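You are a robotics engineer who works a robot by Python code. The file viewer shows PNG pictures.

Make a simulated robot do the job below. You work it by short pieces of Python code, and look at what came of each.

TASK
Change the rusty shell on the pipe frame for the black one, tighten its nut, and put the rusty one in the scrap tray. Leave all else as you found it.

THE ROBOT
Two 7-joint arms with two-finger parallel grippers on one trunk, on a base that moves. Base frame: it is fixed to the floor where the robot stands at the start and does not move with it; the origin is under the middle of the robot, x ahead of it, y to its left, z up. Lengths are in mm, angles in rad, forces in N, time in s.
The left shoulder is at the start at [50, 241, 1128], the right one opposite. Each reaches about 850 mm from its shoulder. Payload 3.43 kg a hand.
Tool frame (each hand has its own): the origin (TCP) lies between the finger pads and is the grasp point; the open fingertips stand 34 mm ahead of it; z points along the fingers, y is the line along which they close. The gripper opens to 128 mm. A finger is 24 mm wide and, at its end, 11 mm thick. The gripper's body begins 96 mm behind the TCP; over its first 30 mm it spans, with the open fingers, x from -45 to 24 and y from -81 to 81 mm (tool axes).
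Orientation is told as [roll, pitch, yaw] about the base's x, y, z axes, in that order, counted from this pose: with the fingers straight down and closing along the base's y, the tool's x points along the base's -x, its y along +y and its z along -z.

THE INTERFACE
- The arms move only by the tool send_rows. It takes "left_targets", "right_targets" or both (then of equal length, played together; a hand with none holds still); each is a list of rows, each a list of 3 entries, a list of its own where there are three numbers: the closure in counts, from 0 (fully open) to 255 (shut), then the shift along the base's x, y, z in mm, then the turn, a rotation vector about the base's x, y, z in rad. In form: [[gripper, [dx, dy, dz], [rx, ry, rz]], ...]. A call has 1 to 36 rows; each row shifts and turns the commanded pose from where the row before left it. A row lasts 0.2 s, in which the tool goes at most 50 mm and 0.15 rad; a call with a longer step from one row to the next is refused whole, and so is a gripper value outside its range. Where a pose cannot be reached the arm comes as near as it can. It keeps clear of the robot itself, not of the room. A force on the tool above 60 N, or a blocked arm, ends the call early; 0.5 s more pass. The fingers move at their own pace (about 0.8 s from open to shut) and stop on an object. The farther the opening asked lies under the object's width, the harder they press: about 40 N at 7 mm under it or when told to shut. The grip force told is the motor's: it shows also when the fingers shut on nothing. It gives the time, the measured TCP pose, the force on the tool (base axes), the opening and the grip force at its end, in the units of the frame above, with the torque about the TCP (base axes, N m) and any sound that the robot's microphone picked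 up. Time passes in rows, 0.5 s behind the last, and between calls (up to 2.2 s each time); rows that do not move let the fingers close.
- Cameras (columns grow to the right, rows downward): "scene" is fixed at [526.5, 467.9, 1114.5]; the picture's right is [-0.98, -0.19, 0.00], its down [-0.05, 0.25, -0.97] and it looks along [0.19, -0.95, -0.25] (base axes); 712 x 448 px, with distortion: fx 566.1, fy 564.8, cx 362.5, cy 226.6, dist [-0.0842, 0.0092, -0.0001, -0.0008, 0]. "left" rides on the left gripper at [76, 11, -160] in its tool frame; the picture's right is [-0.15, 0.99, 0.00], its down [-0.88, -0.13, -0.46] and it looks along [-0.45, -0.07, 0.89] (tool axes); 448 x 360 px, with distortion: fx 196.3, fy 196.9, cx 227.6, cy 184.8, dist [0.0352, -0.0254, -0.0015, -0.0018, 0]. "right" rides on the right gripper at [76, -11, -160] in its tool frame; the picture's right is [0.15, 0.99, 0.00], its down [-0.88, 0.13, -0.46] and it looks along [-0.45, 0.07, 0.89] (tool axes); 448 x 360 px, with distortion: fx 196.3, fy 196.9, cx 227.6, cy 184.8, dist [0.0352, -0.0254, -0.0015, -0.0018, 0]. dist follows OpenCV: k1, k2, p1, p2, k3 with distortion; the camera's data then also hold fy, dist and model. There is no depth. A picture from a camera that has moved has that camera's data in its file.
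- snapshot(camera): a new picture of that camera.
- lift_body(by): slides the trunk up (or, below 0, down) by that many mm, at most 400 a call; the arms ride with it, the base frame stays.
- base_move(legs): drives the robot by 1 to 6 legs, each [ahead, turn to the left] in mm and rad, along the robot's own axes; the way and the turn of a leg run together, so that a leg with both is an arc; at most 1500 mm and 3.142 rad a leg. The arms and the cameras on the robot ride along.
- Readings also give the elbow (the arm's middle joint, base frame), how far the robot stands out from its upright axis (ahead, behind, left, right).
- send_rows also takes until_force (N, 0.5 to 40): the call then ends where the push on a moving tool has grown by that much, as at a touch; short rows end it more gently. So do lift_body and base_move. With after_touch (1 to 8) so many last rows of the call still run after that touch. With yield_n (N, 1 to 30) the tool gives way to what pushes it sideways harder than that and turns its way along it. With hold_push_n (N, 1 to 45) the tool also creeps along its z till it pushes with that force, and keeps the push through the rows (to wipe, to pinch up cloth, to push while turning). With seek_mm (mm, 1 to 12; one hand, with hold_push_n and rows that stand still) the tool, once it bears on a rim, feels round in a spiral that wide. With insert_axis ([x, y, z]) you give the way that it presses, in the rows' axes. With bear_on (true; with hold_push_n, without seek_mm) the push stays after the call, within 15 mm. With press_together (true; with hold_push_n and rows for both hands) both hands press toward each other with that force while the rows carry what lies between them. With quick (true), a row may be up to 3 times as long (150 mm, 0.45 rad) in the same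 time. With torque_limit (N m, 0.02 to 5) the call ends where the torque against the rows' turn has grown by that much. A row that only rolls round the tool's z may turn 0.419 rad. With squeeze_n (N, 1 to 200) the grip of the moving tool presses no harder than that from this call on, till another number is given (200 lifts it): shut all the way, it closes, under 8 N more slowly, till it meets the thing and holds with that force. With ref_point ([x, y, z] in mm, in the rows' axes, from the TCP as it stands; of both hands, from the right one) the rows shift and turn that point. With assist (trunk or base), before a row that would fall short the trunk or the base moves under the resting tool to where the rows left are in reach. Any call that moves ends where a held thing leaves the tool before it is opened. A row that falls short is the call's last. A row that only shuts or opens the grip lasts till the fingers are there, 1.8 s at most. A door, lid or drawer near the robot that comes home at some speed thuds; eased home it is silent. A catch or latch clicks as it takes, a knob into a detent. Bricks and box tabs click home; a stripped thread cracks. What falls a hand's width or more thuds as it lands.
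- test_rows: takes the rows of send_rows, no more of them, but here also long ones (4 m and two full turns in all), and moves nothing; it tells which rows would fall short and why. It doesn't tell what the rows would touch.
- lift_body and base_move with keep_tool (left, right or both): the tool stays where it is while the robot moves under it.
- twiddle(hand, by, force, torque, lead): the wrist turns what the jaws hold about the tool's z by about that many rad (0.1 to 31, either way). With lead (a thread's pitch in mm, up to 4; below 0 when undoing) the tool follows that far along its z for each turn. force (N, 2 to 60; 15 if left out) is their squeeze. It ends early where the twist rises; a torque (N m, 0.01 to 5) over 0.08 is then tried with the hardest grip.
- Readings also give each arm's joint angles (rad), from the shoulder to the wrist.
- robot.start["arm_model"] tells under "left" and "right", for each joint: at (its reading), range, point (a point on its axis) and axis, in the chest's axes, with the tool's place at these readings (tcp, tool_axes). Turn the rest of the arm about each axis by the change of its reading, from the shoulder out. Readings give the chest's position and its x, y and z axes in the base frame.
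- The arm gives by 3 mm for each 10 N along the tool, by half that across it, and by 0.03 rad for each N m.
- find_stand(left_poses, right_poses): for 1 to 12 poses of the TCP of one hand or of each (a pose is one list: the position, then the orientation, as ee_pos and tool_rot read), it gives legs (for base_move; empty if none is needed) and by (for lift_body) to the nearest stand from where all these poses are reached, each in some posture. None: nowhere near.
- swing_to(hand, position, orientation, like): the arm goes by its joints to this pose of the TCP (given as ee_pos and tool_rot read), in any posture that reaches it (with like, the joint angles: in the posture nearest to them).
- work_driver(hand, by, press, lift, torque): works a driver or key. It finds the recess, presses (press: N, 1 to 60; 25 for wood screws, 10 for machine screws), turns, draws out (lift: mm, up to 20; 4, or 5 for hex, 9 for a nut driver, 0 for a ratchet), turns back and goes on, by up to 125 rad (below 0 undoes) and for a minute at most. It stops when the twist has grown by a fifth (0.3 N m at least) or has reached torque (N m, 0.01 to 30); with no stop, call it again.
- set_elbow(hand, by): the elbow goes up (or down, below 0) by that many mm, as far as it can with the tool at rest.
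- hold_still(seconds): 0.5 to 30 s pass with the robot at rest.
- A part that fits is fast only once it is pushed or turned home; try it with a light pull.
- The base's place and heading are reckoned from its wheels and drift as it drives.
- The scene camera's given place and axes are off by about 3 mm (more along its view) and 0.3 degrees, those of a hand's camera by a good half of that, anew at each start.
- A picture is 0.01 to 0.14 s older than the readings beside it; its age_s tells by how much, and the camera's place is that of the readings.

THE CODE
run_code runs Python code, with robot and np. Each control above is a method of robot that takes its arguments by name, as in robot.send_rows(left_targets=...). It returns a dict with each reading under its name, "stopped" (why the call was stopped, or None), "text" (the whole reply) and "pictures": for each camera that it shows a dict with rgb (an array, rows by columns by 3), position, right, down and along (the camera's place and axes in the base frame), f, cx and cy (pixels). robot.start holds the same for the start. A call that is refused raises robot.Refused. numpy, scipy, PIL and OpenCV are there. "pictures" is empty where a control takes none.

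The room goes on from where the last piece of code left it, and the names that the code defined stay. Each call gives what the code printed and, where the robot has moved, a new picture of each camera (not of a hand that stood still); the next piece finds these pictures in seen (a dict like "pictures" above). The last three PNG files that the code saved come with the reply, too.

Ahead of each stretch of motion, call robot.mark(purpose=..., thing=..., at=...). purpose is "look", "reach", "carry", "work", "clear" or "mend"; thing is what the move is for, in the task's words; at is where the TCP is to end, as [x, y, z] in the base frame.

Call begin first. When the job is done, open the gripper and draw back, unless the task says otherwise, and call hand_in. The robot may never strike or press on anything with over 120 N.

Request:
begin()

```text
The code runs in /workdir/runs/start0.
t: 0.0
left_ee_pos: [440.1, -8.8, 1043.0]
left_tool_rot: [-0.001, 0.001, 0.003]
left_force: [-0.7, 0.3, -0.4]
left_wrist_torque: [0.0, -0.03, -0.01]
left_gripper_width: 127.9
left_gripper_force: 0.0
left_joint angles: [1.972, 0.161, -1.614, 1.426, -1.182, 1.648, -1.869]
left_elbow: [334.7, 272.2, 1249.4]
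right_ee_pos: [336.8, -379.8, 959.7]
right_tool_rot: [-0.001, -0.001, 0.0]
right_force: [-0.7, 0.2, -0.2]
right_wrist_torque: [0.02, 0.01, 0.0]
right_gripper_width: 128.2
right_gripper_force: 0.1
right_joint angles: [-0.113, 1.89, 0.182, 2.149, -1.271, 1.449, -2.536]
right_elbow: [79.0, -534.9, 1228.7]
trunk travel left (down, up): [-299.0, 102.0]
robot x, y, heading: [3.2, 2.1, -0.004]
stands out: [486.0, 280.0, 328.0, 606.0]
chest position: [-0.4, 0.1, 1127.8]
chest axes: [[1.0, 0.0, 0.0], [0.0, 1.0, 0.0], [0.0, 0.0, 1.0]]
at 0 s; pictures: scene, right, left
```

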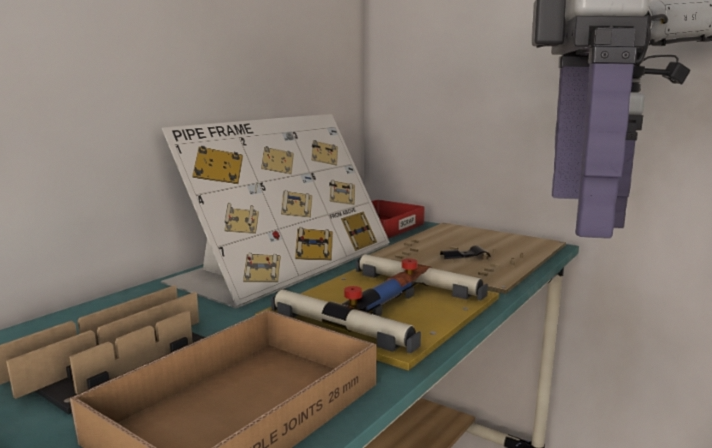

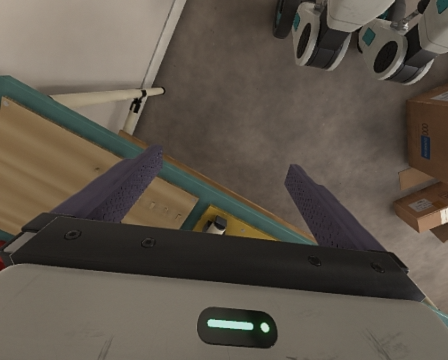

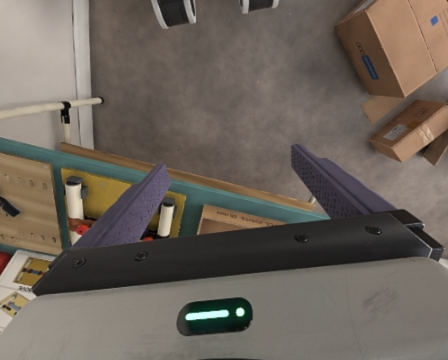

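```python
from PIL import Image
import cv2
print(robot.start.keys())
P=robot.start['pictures']
for k,v in P.items():
    print(k,{a:b for a,b in v.items() if a!='rgb'})
def crop(rgb,box,s,name):
    im=Image.fromarray(np.asarray(rgb).astype(np.uint8)).crop(box)
    im=im.resize((int(im.width*s),int(im.height*s)),Image.BICUBIC); im.save(name)
sc=P['scene']['rgb']
crop(sc,(260,200,520,380),5,'a.png')
crop(sc,(150,100,400,320),5,'b.png')
crop(P['left']['rgb'],(0,120,240,330),5,'c.png')
print(robot.start['arm_model'])
```

```text
dict_keys(['stopped', 'text', 't', 'left_ee_pos', 'left_tool_rot', 'left_force', 'left_wrist_torque', 'left_gripper_width', 'left_gripper_force', 'left_joint angles', 'left_elbow', 'right_ee_pos', 'right_tool_rot', 'right_force', 'right_wrist_torque', 'right_gripper_width', 'right_gripper_force', 'right_joint angles', 'right_elbow', 'trunk travel left (down, up)', 'robot x, y, heading', 'stands out', 'chest position', 'chest axes', 'pictures', 'arm_model'])
scene {'position': array([ 526.5,  467.9, 1114.5]), 'right': array([-0.9809, -0.1946,  0.    ]), 'down': array([-0.0487,  0.2453, -0.9682]), 'along': array([ 0.1884, -0.9497, -0.2501]), 'f': 566.1, 'cx': 362.5, 'cy': 226.6, 'fy': 564.8, 'dist': array([-0.0842,  0.0092, -0.0001, -0.0008,  0.    ]), 'model': 'radial', 'age_s': 0.038}
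right {'position': array([ 260.9, -392.6, 1119.1]), 'right': array([-1.460e-01,  9.893e-01,  4.000e-04]), 'down': array([0.8804, 0.1297, 0.4561]), 'along': array([ 0.4511,  0.067 , -0.8899]), 'f': 196.3, 'cx': 227.6, 'cy': 184.8, 'fy': 196.9, 'dist': array([ 0.0352, -0.0254, -0.0015, -0.0018,  0.    ]), 'model': 'radial', 'age_s': 0.041}
left {'position': array([ 363.7,    2.3, 1201.9]), 'right': array([ 0.1462,  0.9893, -0.001 ]), 'down': array([ 0.8803, -0.1297,  0.4564]), 'along': array([ 0.4514, -0.0677, -0.8898]), 'f': 196.3, 'cx': 227.6, 'cy': 184.8, 'fy': 196.9, 'dist': array([ 0.0352, -0.0254, -0.0015, -0.0018,  0.    ]), 'model': 'radial', 'age_s': 0.023}
{'left': {'at': [1.97257, 0.16144, -1.61478, 1.42646, -1.18141, 1.64811, -1.86837], 'range': [[-1.15192, 2.96706], [-0.40143, 2.56563], [-2.56563, 2.56563], [0.03491, 2.51327], [-2.86234, 2.86234], [-2.00713, 2.00713], [-3.00197, 3.00197]], 'point': [[50.0, 176.7, 0.0], [50.0, 241.1, 0.0], [134.5, 256.1, 35.9], [334.9, 271.2, 120.1], [380.6, 185.8, 135.2], [440.6, -8.5, 151.0], [440.6, -8.6, 96.0]], 'axis': [[0.0, -1.0, 0.0], [-0.3911, 0.0, 0.9203], [-0.9084, -0.1607, -0.386], [0.3842, 0.0433, -0.9222], [-0.2939, 0.9527, -0.0777], [0.9556, 0.2948, 0.0004], [-0.0005, 0.0003, 1.0]], 'slides': [False, False, False, False, False, False, False], 'tcp': [440.7, -8.6, -85.0], 'tool_axes': [[-1.0, -0.0016, -0.0005], [-0.0016, 1.0, -0.0003], [0.0005, -0.0003, -1.0]]}, 'right': {'at': [-0.11292, 1.89089, 0.18082, 2.14798, -1.26973, 1.44897, -2.53561], 'range': [[-1.15192, 2.96706], [-0.40143, 2.56563], [-2.56563, 2.56563], [0.03491, 2.51327], [-2.86234, 2.86234], [-2.00713, 2.00713], [-3.00197, 3.00197]], 'point': [[50.0, -176.8, 0.0], [50.0, -241.2, 0.0], [53.3, -329.4, 29.1], [80.9, -534.3, 98.1], [170.7, -495.3, 92.3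], [337.2, -380.0, 67.6], [337.2, -380.0, 12.6]], 'axis': [[0.0, -1.0, 0.0], [-0.9936, 0.0, 0.1126], [0.0354, -0.9492, 0.3126], [-0.0735, 0.3095, 0.948], [0.8159, 0.5653, -0.1213], [-0.5695, 0.822, 0.0002], [0.0001, 0.0003, -1.0]], 'slides': [False, False, False, False, False, False, False], 'tcp': [337.2, -379.9, -168.4], 'tool_axes': [[-1.0, 0.0, -0.0001], [0.0, 1.0, 0.0003], [0.0001, 0.0003, -1.0]]}}
at 0 s; pictures: a.png, b.png, c.png
```

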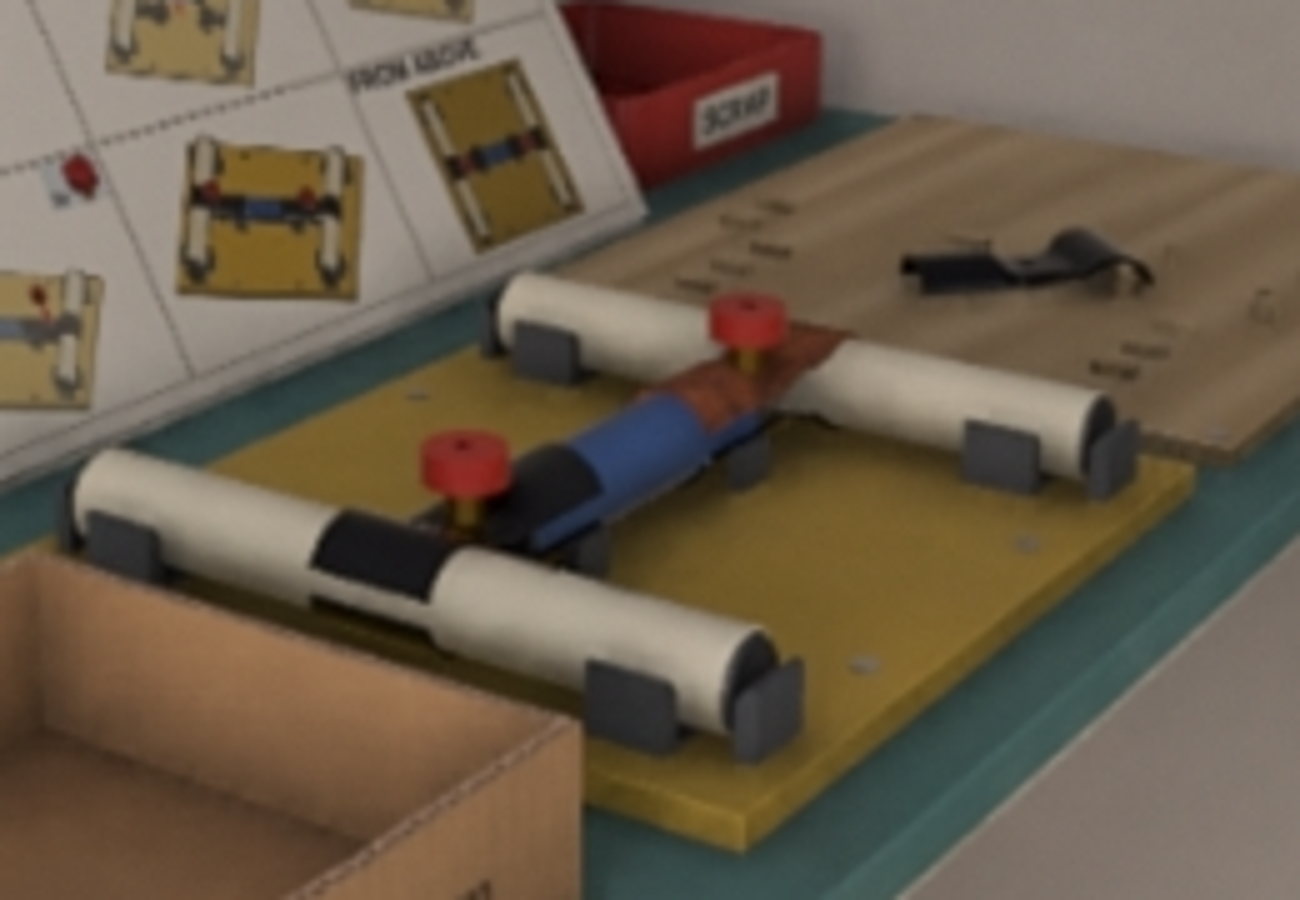

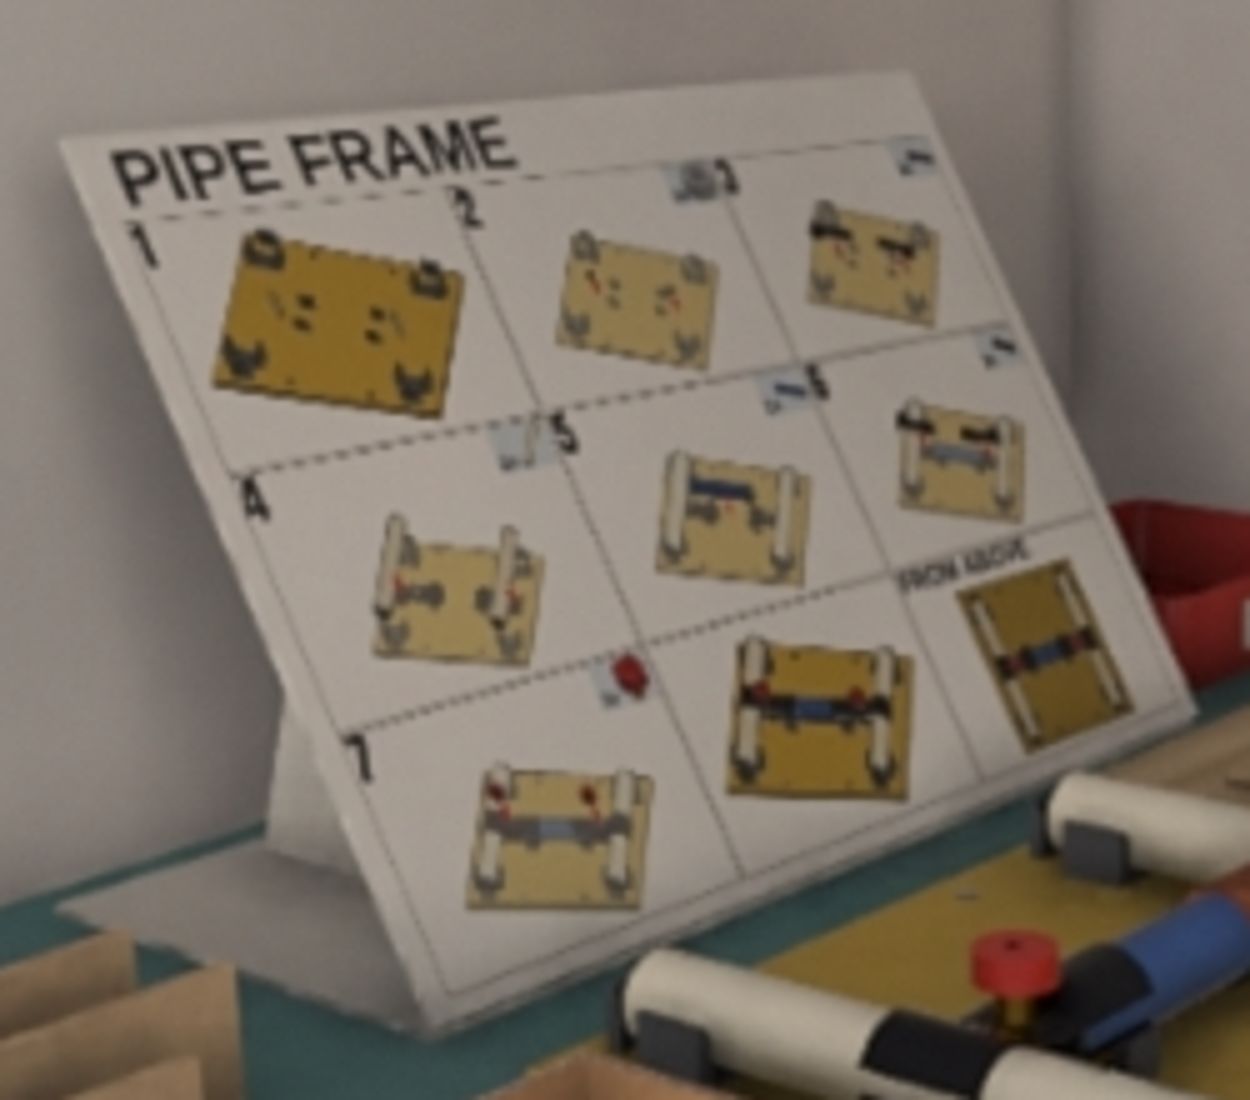

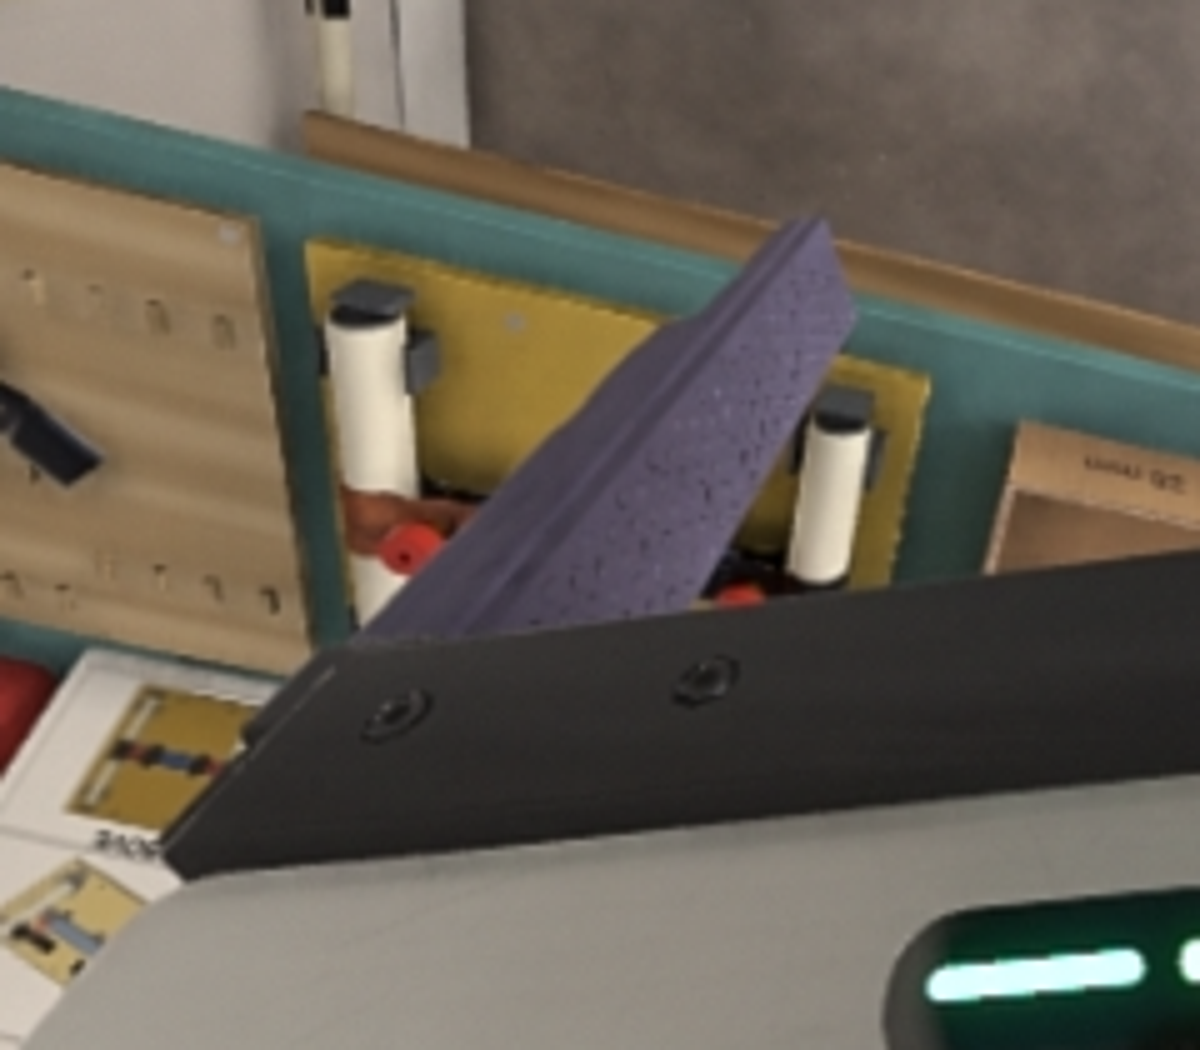

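```python
from scipy.spatial.transform import Rotation as Rot
from scipy.optimize import least_squares
np.set_printoptions(precision=2,suppress=True)
def K(c): return np.array([[c['f'],0,c['cx']],[0,c.get('fy',c['f']),c['cy']],[0,0,1.]])
def Rc(c):
    R=np.array([c['right'],c['down'],c['along']],float)
    u,s,vt=np.linalg.svd(R); return u@vt
def ray(c,uv):
    p=cv2.undistortPointsIter(np.array([[uv]],float),K(c),np.array(c['dist'],float),None,None,(cv2.TERM_CRITERIA_COUNT|cv2.TERM_CRITERIA_EPS,100,1e-9))[0,0]
    d=Rc(c).T@np.array([p[0],p[1],1.]); return np.array(c['position'],float),d/np.linalg.norm(d)
def proj(c,X):
    X=np.atleast_2d(np.array(X,float)); Xc=(X-c['position'])@Rc(c).T
    return cv2.projectPoints(Xc,np.zeros(3),np.zeros(3),K(c),np.array(c['dist'],float))[0][:,0]
def onz(c,uv,z):
    o,d=ray(c,uv); return o+d*(z-o[2])/d[2]
def tri(*obs):
    A=np.zeros((3,3));b=np.zeros(3);rs=[]
    for c,uv in obs:
        o,d=ray(c,uv);M=np.eye(3)-np.outer(d,d);A+=M;b+=M@o;rs.append((o,M))
    X=np.linalg.solve(A,b); return X,[round(float(np.linalg.norm(M@(X-o))),2) for o,M in rs]
S0,L0,R0=P['scene'],P['left'],P['right']
def a(x,y): return (260+x/5-.5,200+y/5-.5)
def c_(x,y): return (x/5-.5,120+y/5-.5)
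print('knob1',tri((S0,a(748,304)),(L0,c_(404,551))))
print('plate far corner',tri((S0,a(1192,466)),(L0,c_(305,243))))
print('plate near corner',tri((S0,a(745,818)),(L0,c_(928,378))))
print('board corner',tri((S0,a(1233,452)),(L0,c_(254,218))))
print('screw',tri((S0,a(1027,543)),(L0,c_(515,322))))
print('bscrew',tri((S0,a(1218,432)),(L0,c_(229,234))))
crop(R0['rgb'],(0,70,300,280),4,'a.png')
crop(sc,(420,230,510,280),12,'b.png')
crop(L0['rgb'],(0,180,60,240),12,'c.png')
```

```text
knob1 (array([ 618.45, -384.29,  836.86]), [2.5, 2.5])
plate far corner (array([ 478.26, -390.81,  790.9 ]), [0.86, 0.86])
plate near corner (array([ 588.57, -135.88,  789.39]), [2.62, 2.62])
board corner (array([ 464.48, -407.8 ,  790.07]), [1.13, 1.13])
screw (array([ 528.31, -315.33,  791.94]), [0.79, 0.79])
bscrew (array([ 469.09, -420.85,  791.98]), [0.81, 0.81])
at 0 s; pictures: a.png, b.png, c.png
```

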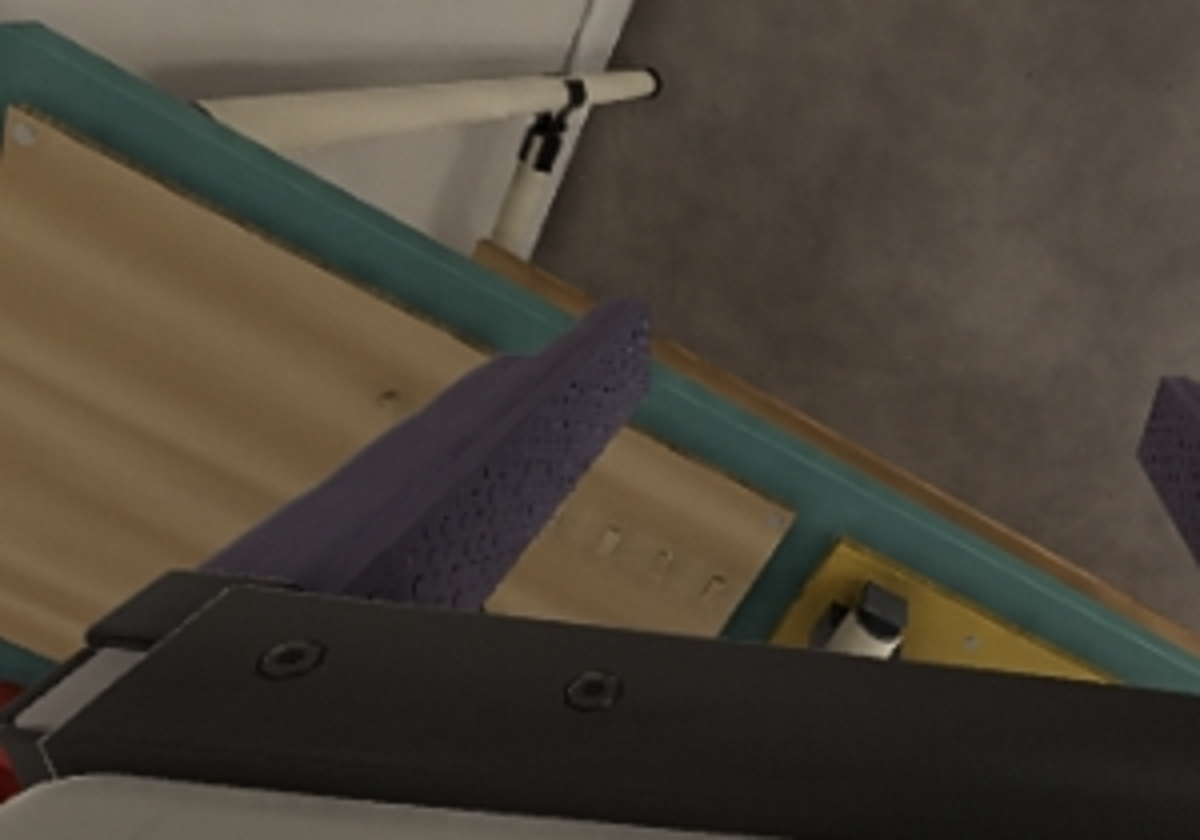

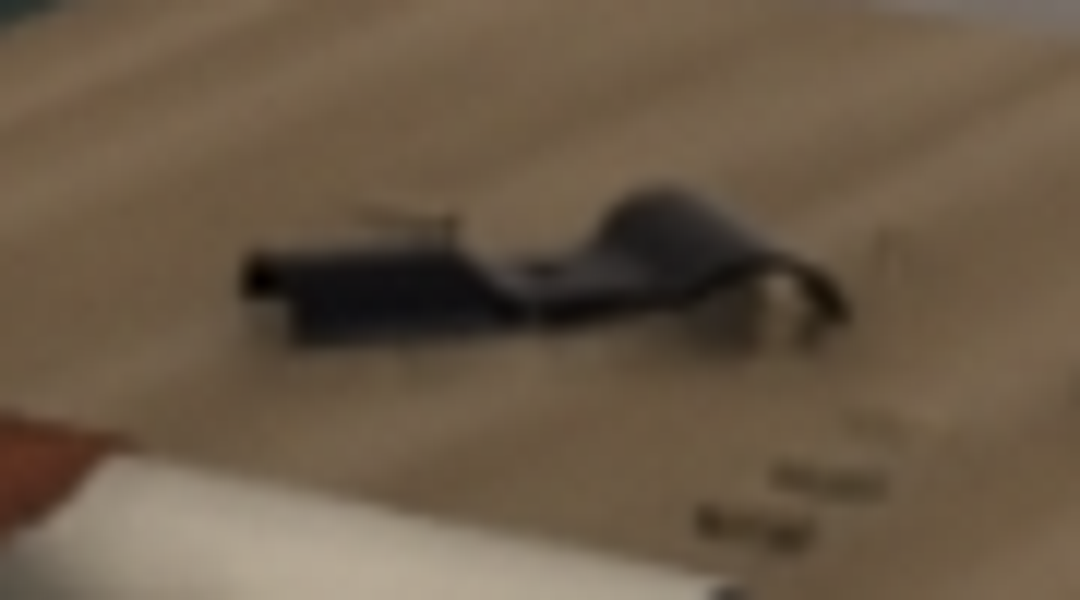

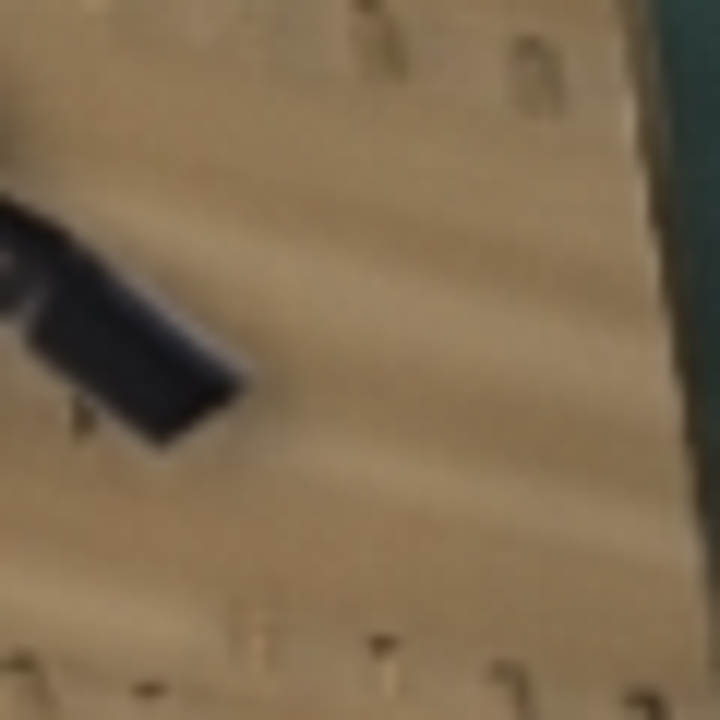

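```python
def r_(x,y): return (x/4-.5,70+y/4-.5)
print('plate corner',tri((S0,a(1192,466)),(L0,c_(305,243)),(R0,r_(841,541))))
print('board corner',tri((S0,a(1233,452)),(L0,c_(254,218)),(R0,r_(794,513))))
print('screw',tri((S0,a(1027,543)),(L0,c_(515,322)),(R0,r_(971,642))))
print('far board screw',onz(R0,r_(23,133),791),onz(R0,r_(775,520),791))
th=-0.41
U=np.array([np.cos(th),np.sin(th),0]);V=np.array([-np.sin(th),np.cos(th),0])
def uv_(X): return np.array([X@U,X@V,X[2]])
def pr(n,X): print(n,X,uv_(X))
pr('table corner',onz(R0,r_(35,25),782)); pr('table corner S',onz(S0,(578,245),782))
pr('table edge',onz(L0,c_(600,215),782))
pr('knob2',onz(S0,a(466,440),837))
pr('shell a',onz(S0,(420+260/12,230+265/12),803)); pr('shell b',onz(S0,(420+720/12,230+225/12),803));pr('shell a L',onz(L0,(205/12,180+410/12),800))
for n,p in [('tray top near right',a(820,35)),('tray top near left',a(610,98)),('tray far',a(590,5))]:
    pr(n,onz(S0,p,825))
pr('tray bottom corner',onz(S0,a(820,125),782));pr('tray bottom',onz(S0,a(645,190),782))
pr('sign bottom r',onz(S0,(389,243),785));pr('sign bottom l',onz(S0,(236,307),785))
pr('wall',onz(R0,(187,0),0));pr('wall',onz(R0,(135,130),0));pr('wall',onz(L0,(90,0),0));pr('wall',onz(L0,(93,140),0))
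for p in [(335,35),(372,95),(365,110),(372,145),(400,162)]: pr('box',onz(L0,p,0))
for p in [(165,27),(195,22),(245,12),(277,8)]: pr('wheel',onz(L0,p,80))
for p in [(297,67),(330,70),(378,80),(410,83),(275,35)]: pr('wheelR',onz(R0,p,80))
crop(L0['rgb'],(0,0,448,260),3,'a.png');crop(R0['rgb'],(0,0,448,260),3,'b.png')
```

```text
plate corner (array([ 478.53, -395.64,  787.92]), [1.53, 1.83, 0.84])
board corner (array([ 465.73, -418.8 ,  784.29]), [2.39, 4.25, 2.81])
screw (array([ 529.47, -319.76,  789.31]), [1.26, 2.29, 1.57])
far board screw [ 337.48 -727.4   791.  ] [ 468.77 -429.44  791.  ]
table corner [ 298.7  -719.66  782.  ] [ 560.81 -540.95  782.  ]
table corner S [ 300.58 -730.58  782.  ] [ 566.88 -550.22  782.  ]
table edge [ 485.87 -261.93  782.  ] [550.01 -46.55 782.  ]
knob2 [ 683.12 -251.95  837.  ] [726.94  41.23 837.  ]
shell a [ 578.16 -555.93  803.  ] [ 751.84 -279.4   803.  ]
shell b [ 507.07 -591.9   803.  ] [ 700.98 -340.72  803.  ]
shell a L [ 573.27 -553.62  800.  ] [ 746.44 -279.22  800.  ]
tray top near right [ 639.7  -847.29  825.  ] [ 924.42 -522.07  825.  ]
tray top near left [ 717.02 -702.97  825.  ] [ 937.8 -358.9  825. ]
tray far [ 758.64 -894.3   825.  ] [1052.24 -517.78  825.  ]
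tray bottom corner [ 638.14 -842.74  782.  ] [ 921.18 -518.52  782.  ]
tray bottom [ 702.66 -712.13  782.  ] [ 928.28 -373.02  782.  ]
sign bottom r [ 693.56 -659.21  785.  ] [ 898.84 -328.11  785.  ]
sign bottom l [ 867.1  -270.32  785.  ] [902.98  97.72 785.  ]
wall [ -22.9  -608.46    0.  ] [ 221.54 -567.16    0.  ]
wall [ 566.3  -866.38    0.  ] [ 864.72 -568.84    0.  ]
wall [ -65.48 -577.3    -0.  ] [ 170.06 -555.56   -0.  ]
wall [ 552.71 -854.41    0.  ] [ 847.48 -563.28    0.  ]
box [236.87 554.17   0.  ] [ -3.65 602.66   0.  ]
box [541.14 783.     0.  ] [184.18 933.81   0.  ]
box [615.89 757.62   0.  ] [262.85 940.33   0.  ]
box [832.21 834.81   0.  ] [ 430.47 1097.35    0.  ]
box [ 974.33 1034.33    0.  ] [ 481.29 1336.98    0.  ]
wheel [ 105.01 -244.54   80.  ] [ 193.78 -182.41   80.  ]
wheel [ 107.09 -106.97   80.  ] [140.85 -55.42  80.  ]
wheel [104.89 117.75  80.  ] [ 49.26 149.8   80.  ]
wheel [111.39 257.43  80.  ] [ -0.45 280.49  80.  ]
wheelR [153.2  -90.57  80.  ] [176.6 -22.   80. ]
wheelR [142.92  61.44  80.  ] [106.58 113.31  80.  ]
wheelR [148.22 297.95  80.  ] [ 17.17 332.34  80.  ]
wheelR [135.89 455.21  80.  ] [-56.83 471.65  80.  ]
wheelR [  55.13 -218.4    80.  ] [ 137.62 -178.32   80.  ]
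at 0 s; pictures: a.png, b.png
```

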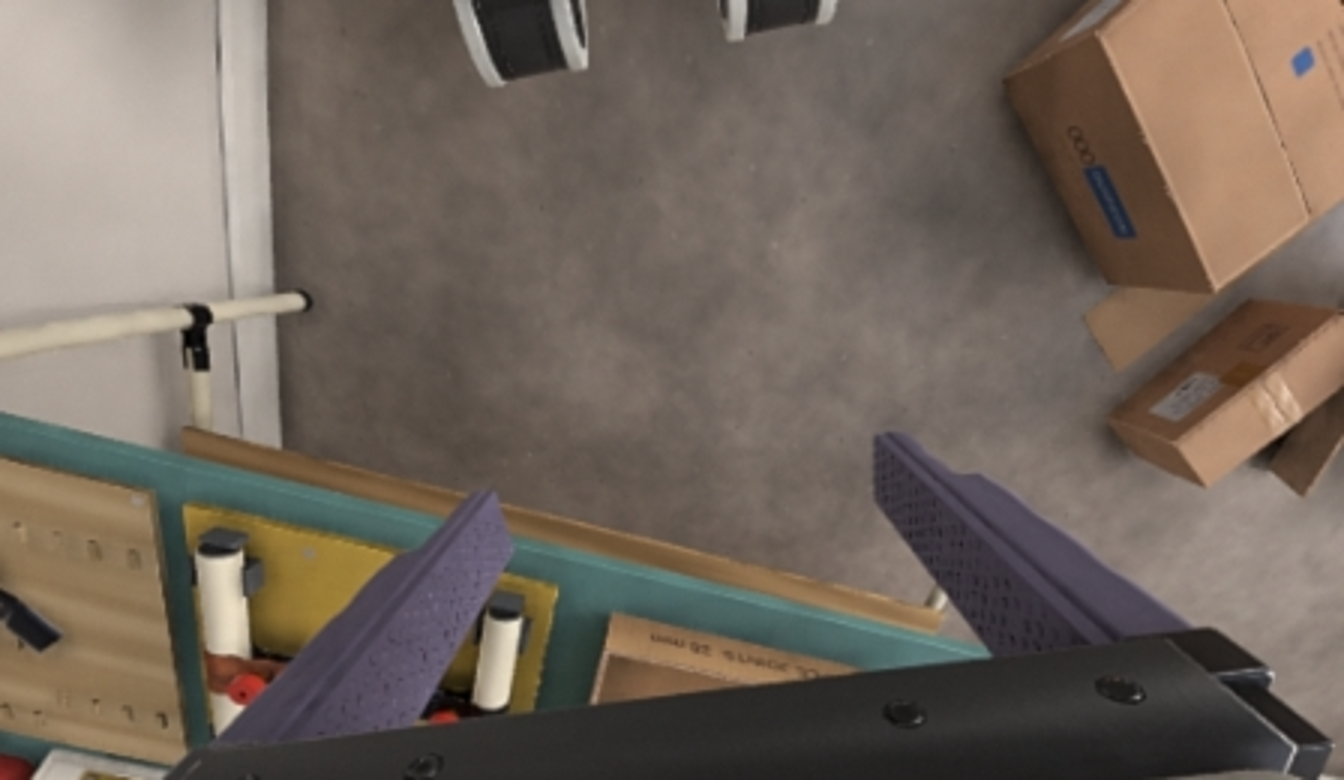

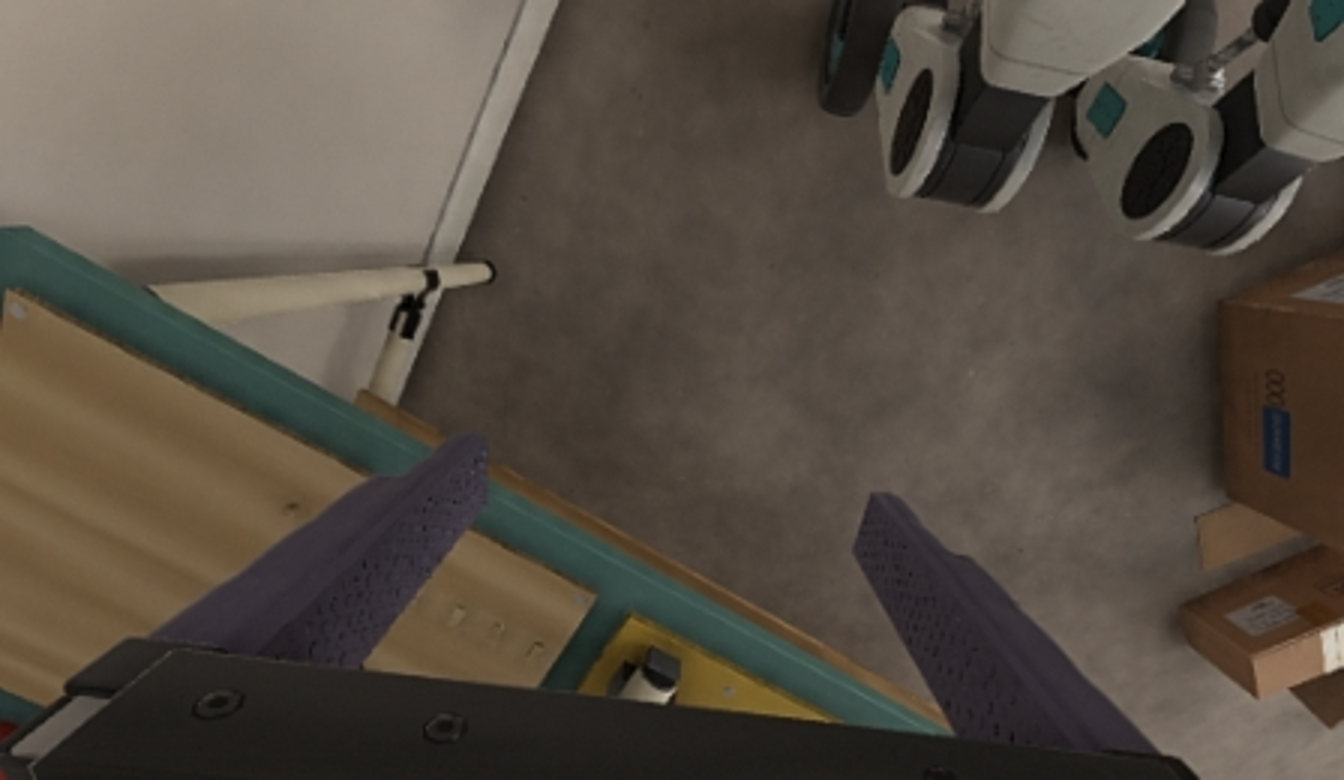

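```python
print('knee',tri((L0,(495/3,85/3)),(R0,(895/3,195/3))),tri((L0,(735/3,40/3)),(R0,(1140/3,238/3))))
X,e=tri((L0,(184/3,428/3)),(R0,(361/3,391/3)));pr('shelf',X);print(e)
def W(u,v,z): return U*u+V*v+np.array([0,0,z])
R00=np.diag([-1.,1,-1])
def Rtool(rpy): return Rot.from_euler('xyz',rpy).as_matrix()@R00
def rpy_of(R): return Rot.from_matrix(R@R00.T).as_euler('xyz')
lp=[list(W(720,-106,858))+[0,0,-0.8],list(W(720,-106,930))+[0,0,-0.8]]
rp=[list(W(720,-100,845))+[0,0,th+1.57],list(W(730,-305,826))+[0,0,th+0.9-1.57],list(W(975,-440,870))+[0,-0.5,th-0.3]]
r=robot.find_stand(left_poses=lp,right_poses=rp);print(r['text'])
rp[2]=list(W(975,-440,870))+[0,0,th-0.3]
r=robot.find_stand(left_poses=lp,right_poses=rp);print(r['text'])
```

```text
knee (array([ 179.42, -177.69,  388.36]), [0.06, 0.06]) (array([182.67,  83.78, 409.69]), [1.46, 1.46])
shelf [ 500.18 -807.67  279.39] [ 780.67 -541.35  279.39]
[0.54, 0.54]
legs: [[0.0, -0.644], [375.0, 0.0], [0.0, 0.644]]
by: 0.0
legs: [[0.0, -0.644], [375.0, 0.0], [0.0, 0.644]]
by: 0.0
at 0 s; pictures: scene
```

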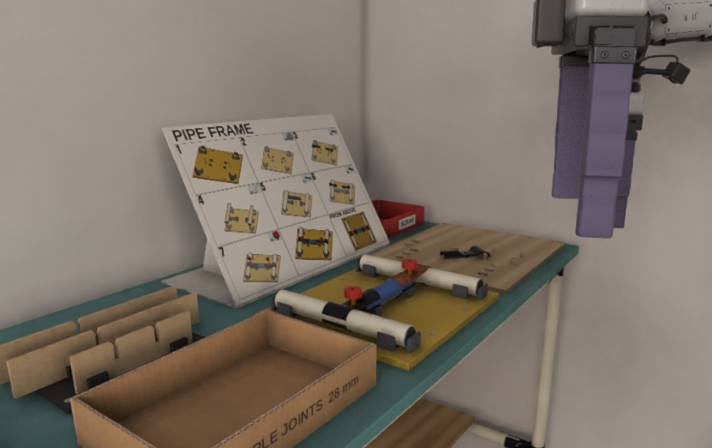

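```python
robot.mark(purpose="reach",thing="nut of the rusty shell",at=[725,-232,1043])
r=robot.base_move(legs=[[322,-0.38]]);print(r['text'])
```

```text
t: 2.5
left_ee_pos: [718.6, -232.8, 1042.8]
left_tool_rot: [-0.001, 0.0, -0.379]
left_force: [-0.2, -0.1, -0.8]
left_wrist_torque: [-0.02, 0.01, 0.02]
left_gripper_width: 127.9
left_gripper_force: 0.1
left_joint angles: [1.972, 0.161, -1.614, 1.426, -1.182, 1.649, -1.868]
left_elbow: [723.0, 69.0, 1248.4]
right_ee_pos: [484.6, -539.4, 959.1]
right_tool_rot: [-0.001, 0.0, -0.382]
right_force: [0.8, -0.6, 0.1]
right_wrist_torque: [-0.01, 0.0, 0.02]
right_gripper_width: 128.2
right_gripper_force: 0.0
right_joint angles: [-0.113, 1.89, 0.182, 2.147, -1.269, 1.449, -2.536]
right_elbow: [187.9, -584.9, 1225.9]
trunk travel left (down, up): [-299.0, 102.0]
robot x, y, heading: [311.9, -56.6, -0.385]
stands out: [486.0, 280.0, 328.0, 606.0]
chest position: [314.0, -59.6, 1127.2]
chest axes: [[0.9277, -0.3734, -0.0002], [0.3734, 0.9277, -0.0001], [0.0002, 0.0, 1.0]]
at 2 s; pictures: scene, right, left
```

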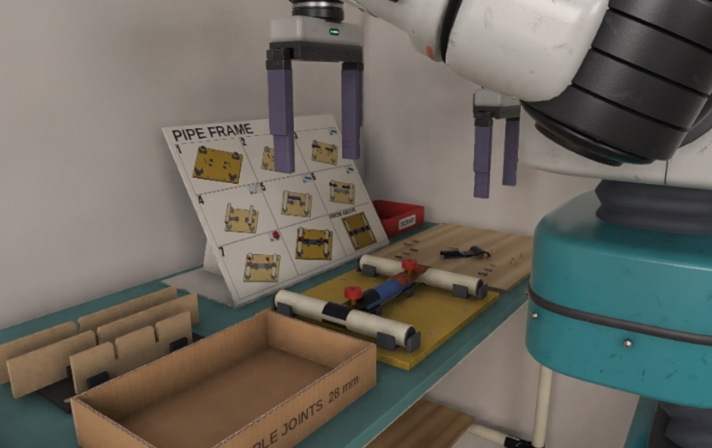

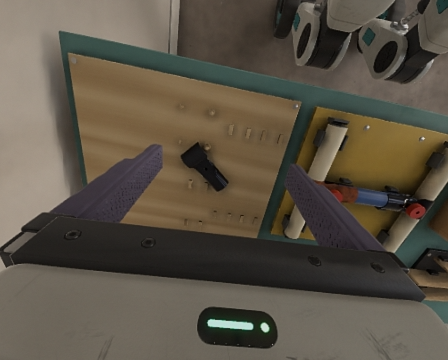

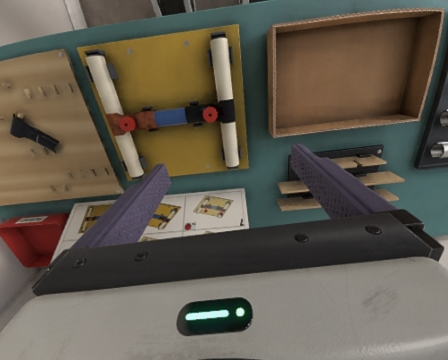

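```python
L1,R1,S1=seen['left'],seen['right'],seen['scene']; last=r
def avg(cam,n=6):
    cs=[robot.snapshot(camera=cam)['pictures'][cam] for i in range(n)]
    c=dict(cs[-1]); c['rgb']=np.mean([np.asarray(x['rgb'],float) for x in cs],0); return c
L1=avg('left');R1=avg('right');S1=avg('scene')
def cropg(c,box,s,name,g=1.0):
    rgb=255*(np.asarray(c['rgb'],float)/255)**g
    crop(np.clip(rgb,0,255),box,s,name)
cropg(L1,(80,40,260,190),7,'a.png',.8);cropg(R1,(160,120,260,210),10,'b.png',.6);cropg(L1,(0,100,120,280),6,'c.png',.7)
```

```text
at 2 s; pictures: a.png, b.png, c.png
```

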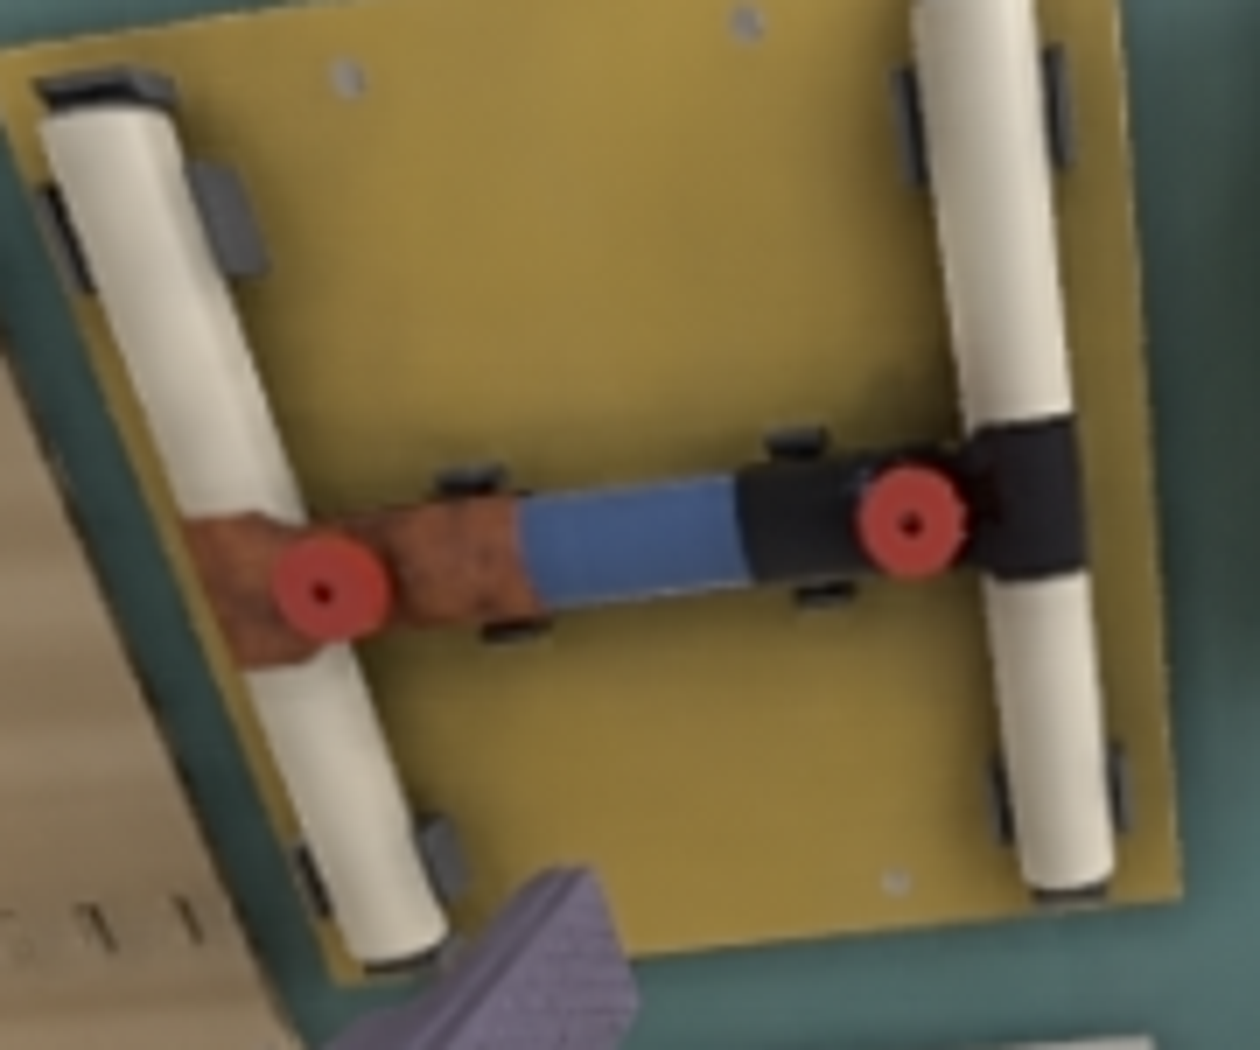

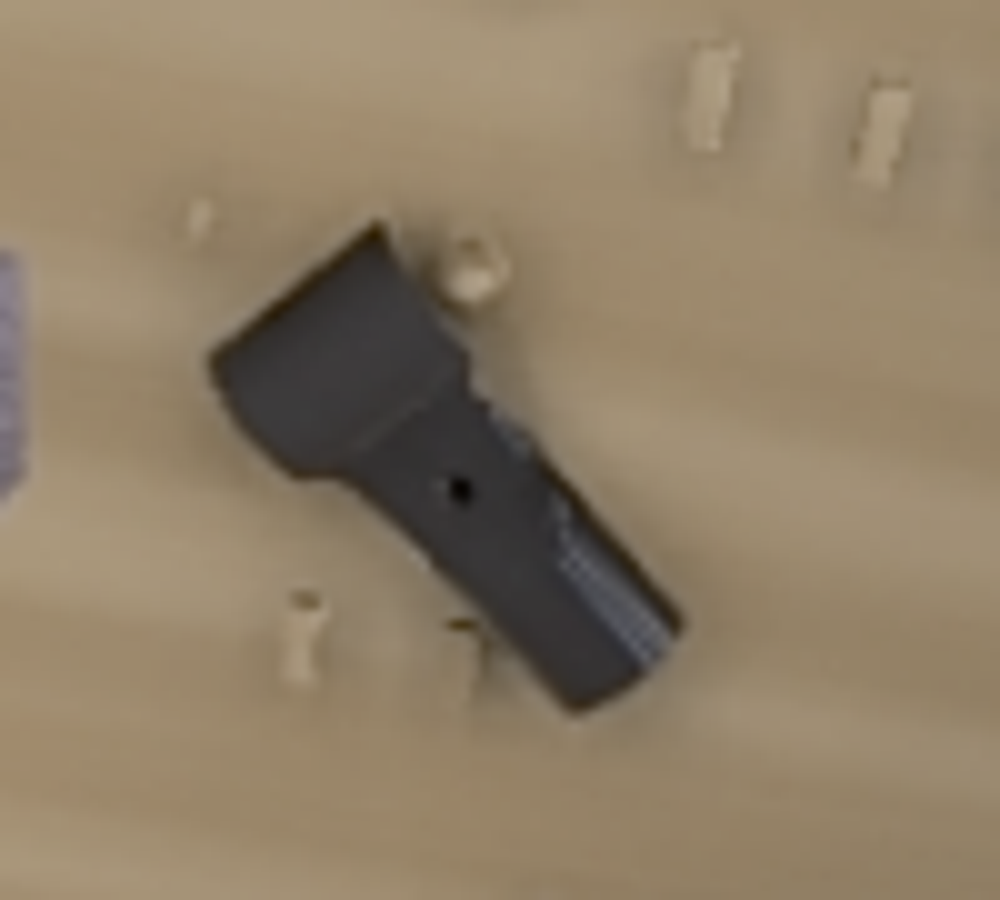

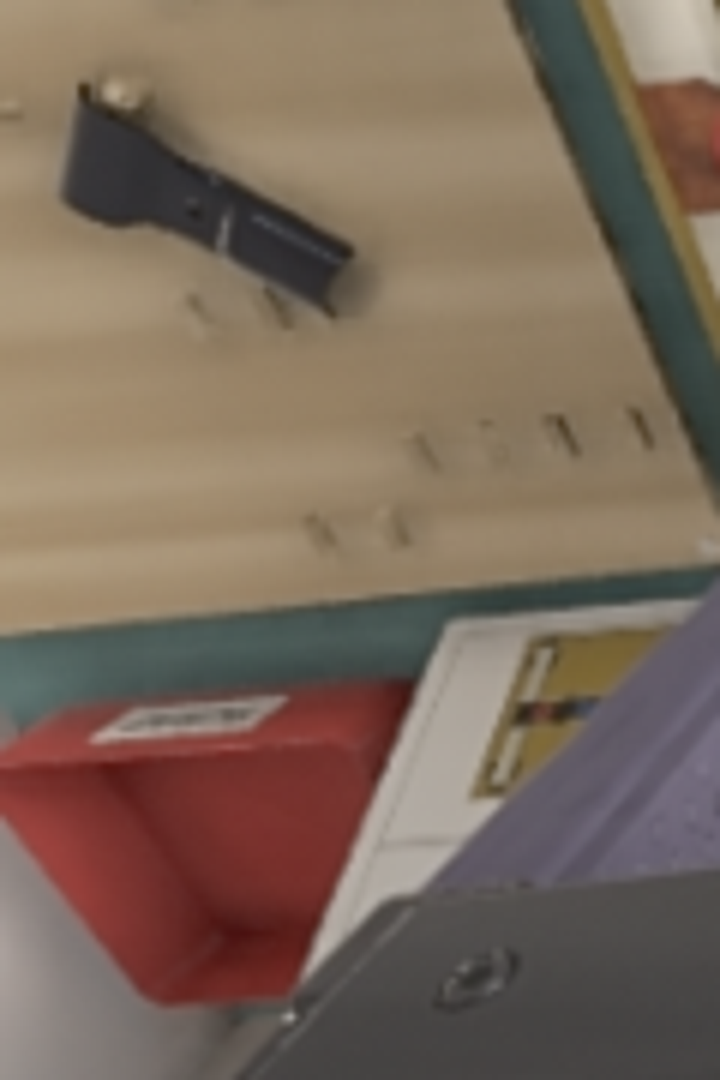

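```python
def mk(box,s): return lambda x,y:(box[0]+x/s-.5,box[1]+y/s-.5)
la=mk((80,40),7);rb=mk((160,120),10);lc=mk((0,100),6)
def prt(n,*o):
    X,e=tri(*o);print(n,X,uv_(X),e);return X
prt('knob1',(S0,a(748,304)),(L1,la(323,593)))
prt('knob2',(S0,a(463,443)),(L1,la(911,524)))
prt('hole',(R1,rb(460,489)),(L1,lc(195,207)))
prt('hole',(R1,rb(460,489)),(L1,lc(195,207)),(S0,(420+545/12-.5,230+270/12-.5)))
prt('corner1',(R1,rb(688,628)),(L1,lc(357,252)))
prt('corner2',(R1,rb(575,718)),(L1,lc(337,318)))
prt('corner3',(R1,rb(381,218)),(L1,lc(84,83)))
prt('screw',(S0,a(1027,543)),(L1,la(346,78)))
cropg(R1,(280,100,448,240),7,'a.png',.7)
cropg(S1,(330,245,440,320),11,'b.png',.7)
cropg(S1,(425,232,505,277),14,'c.png',.55)
```

```text
knob1 [ 618.83 -381.7   839.71] [ 719.69 -103.4   839.71] [1.18, 1.18]
knob2 [ 680.   -244.09  839.17] [720.93  47.19 839.17] [2.21, 2.21]
hole [ 531.   -590.26  788.13] [ 722.28 -329.68  788.13] [0.53, 0.53]
hole [ 532.27 -588.4   793.3 ] [ 722.7  -327.46  793.3 ] [2.89, 2.67, 3.95]
corner1 [ 569.25 -557.12  785.22] [ 744.15 -284.04  785.22] [0.42, 0.42]
corner2 [ 582.04 -582.43  786.67] [ 765.97 -302.15  786.67] [0.62, 0.62]
corner3 [ 482.69 -590.96  783.1 ] [ 678.25 -349.58  783.1 ] [0.45, 0.45]
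screw [ 527.54 -314.41  793.37] [609.14 -78.07 793.37] [1.55, 1.55]
at 2 s; pictures: a.png, b.png, c.png
```

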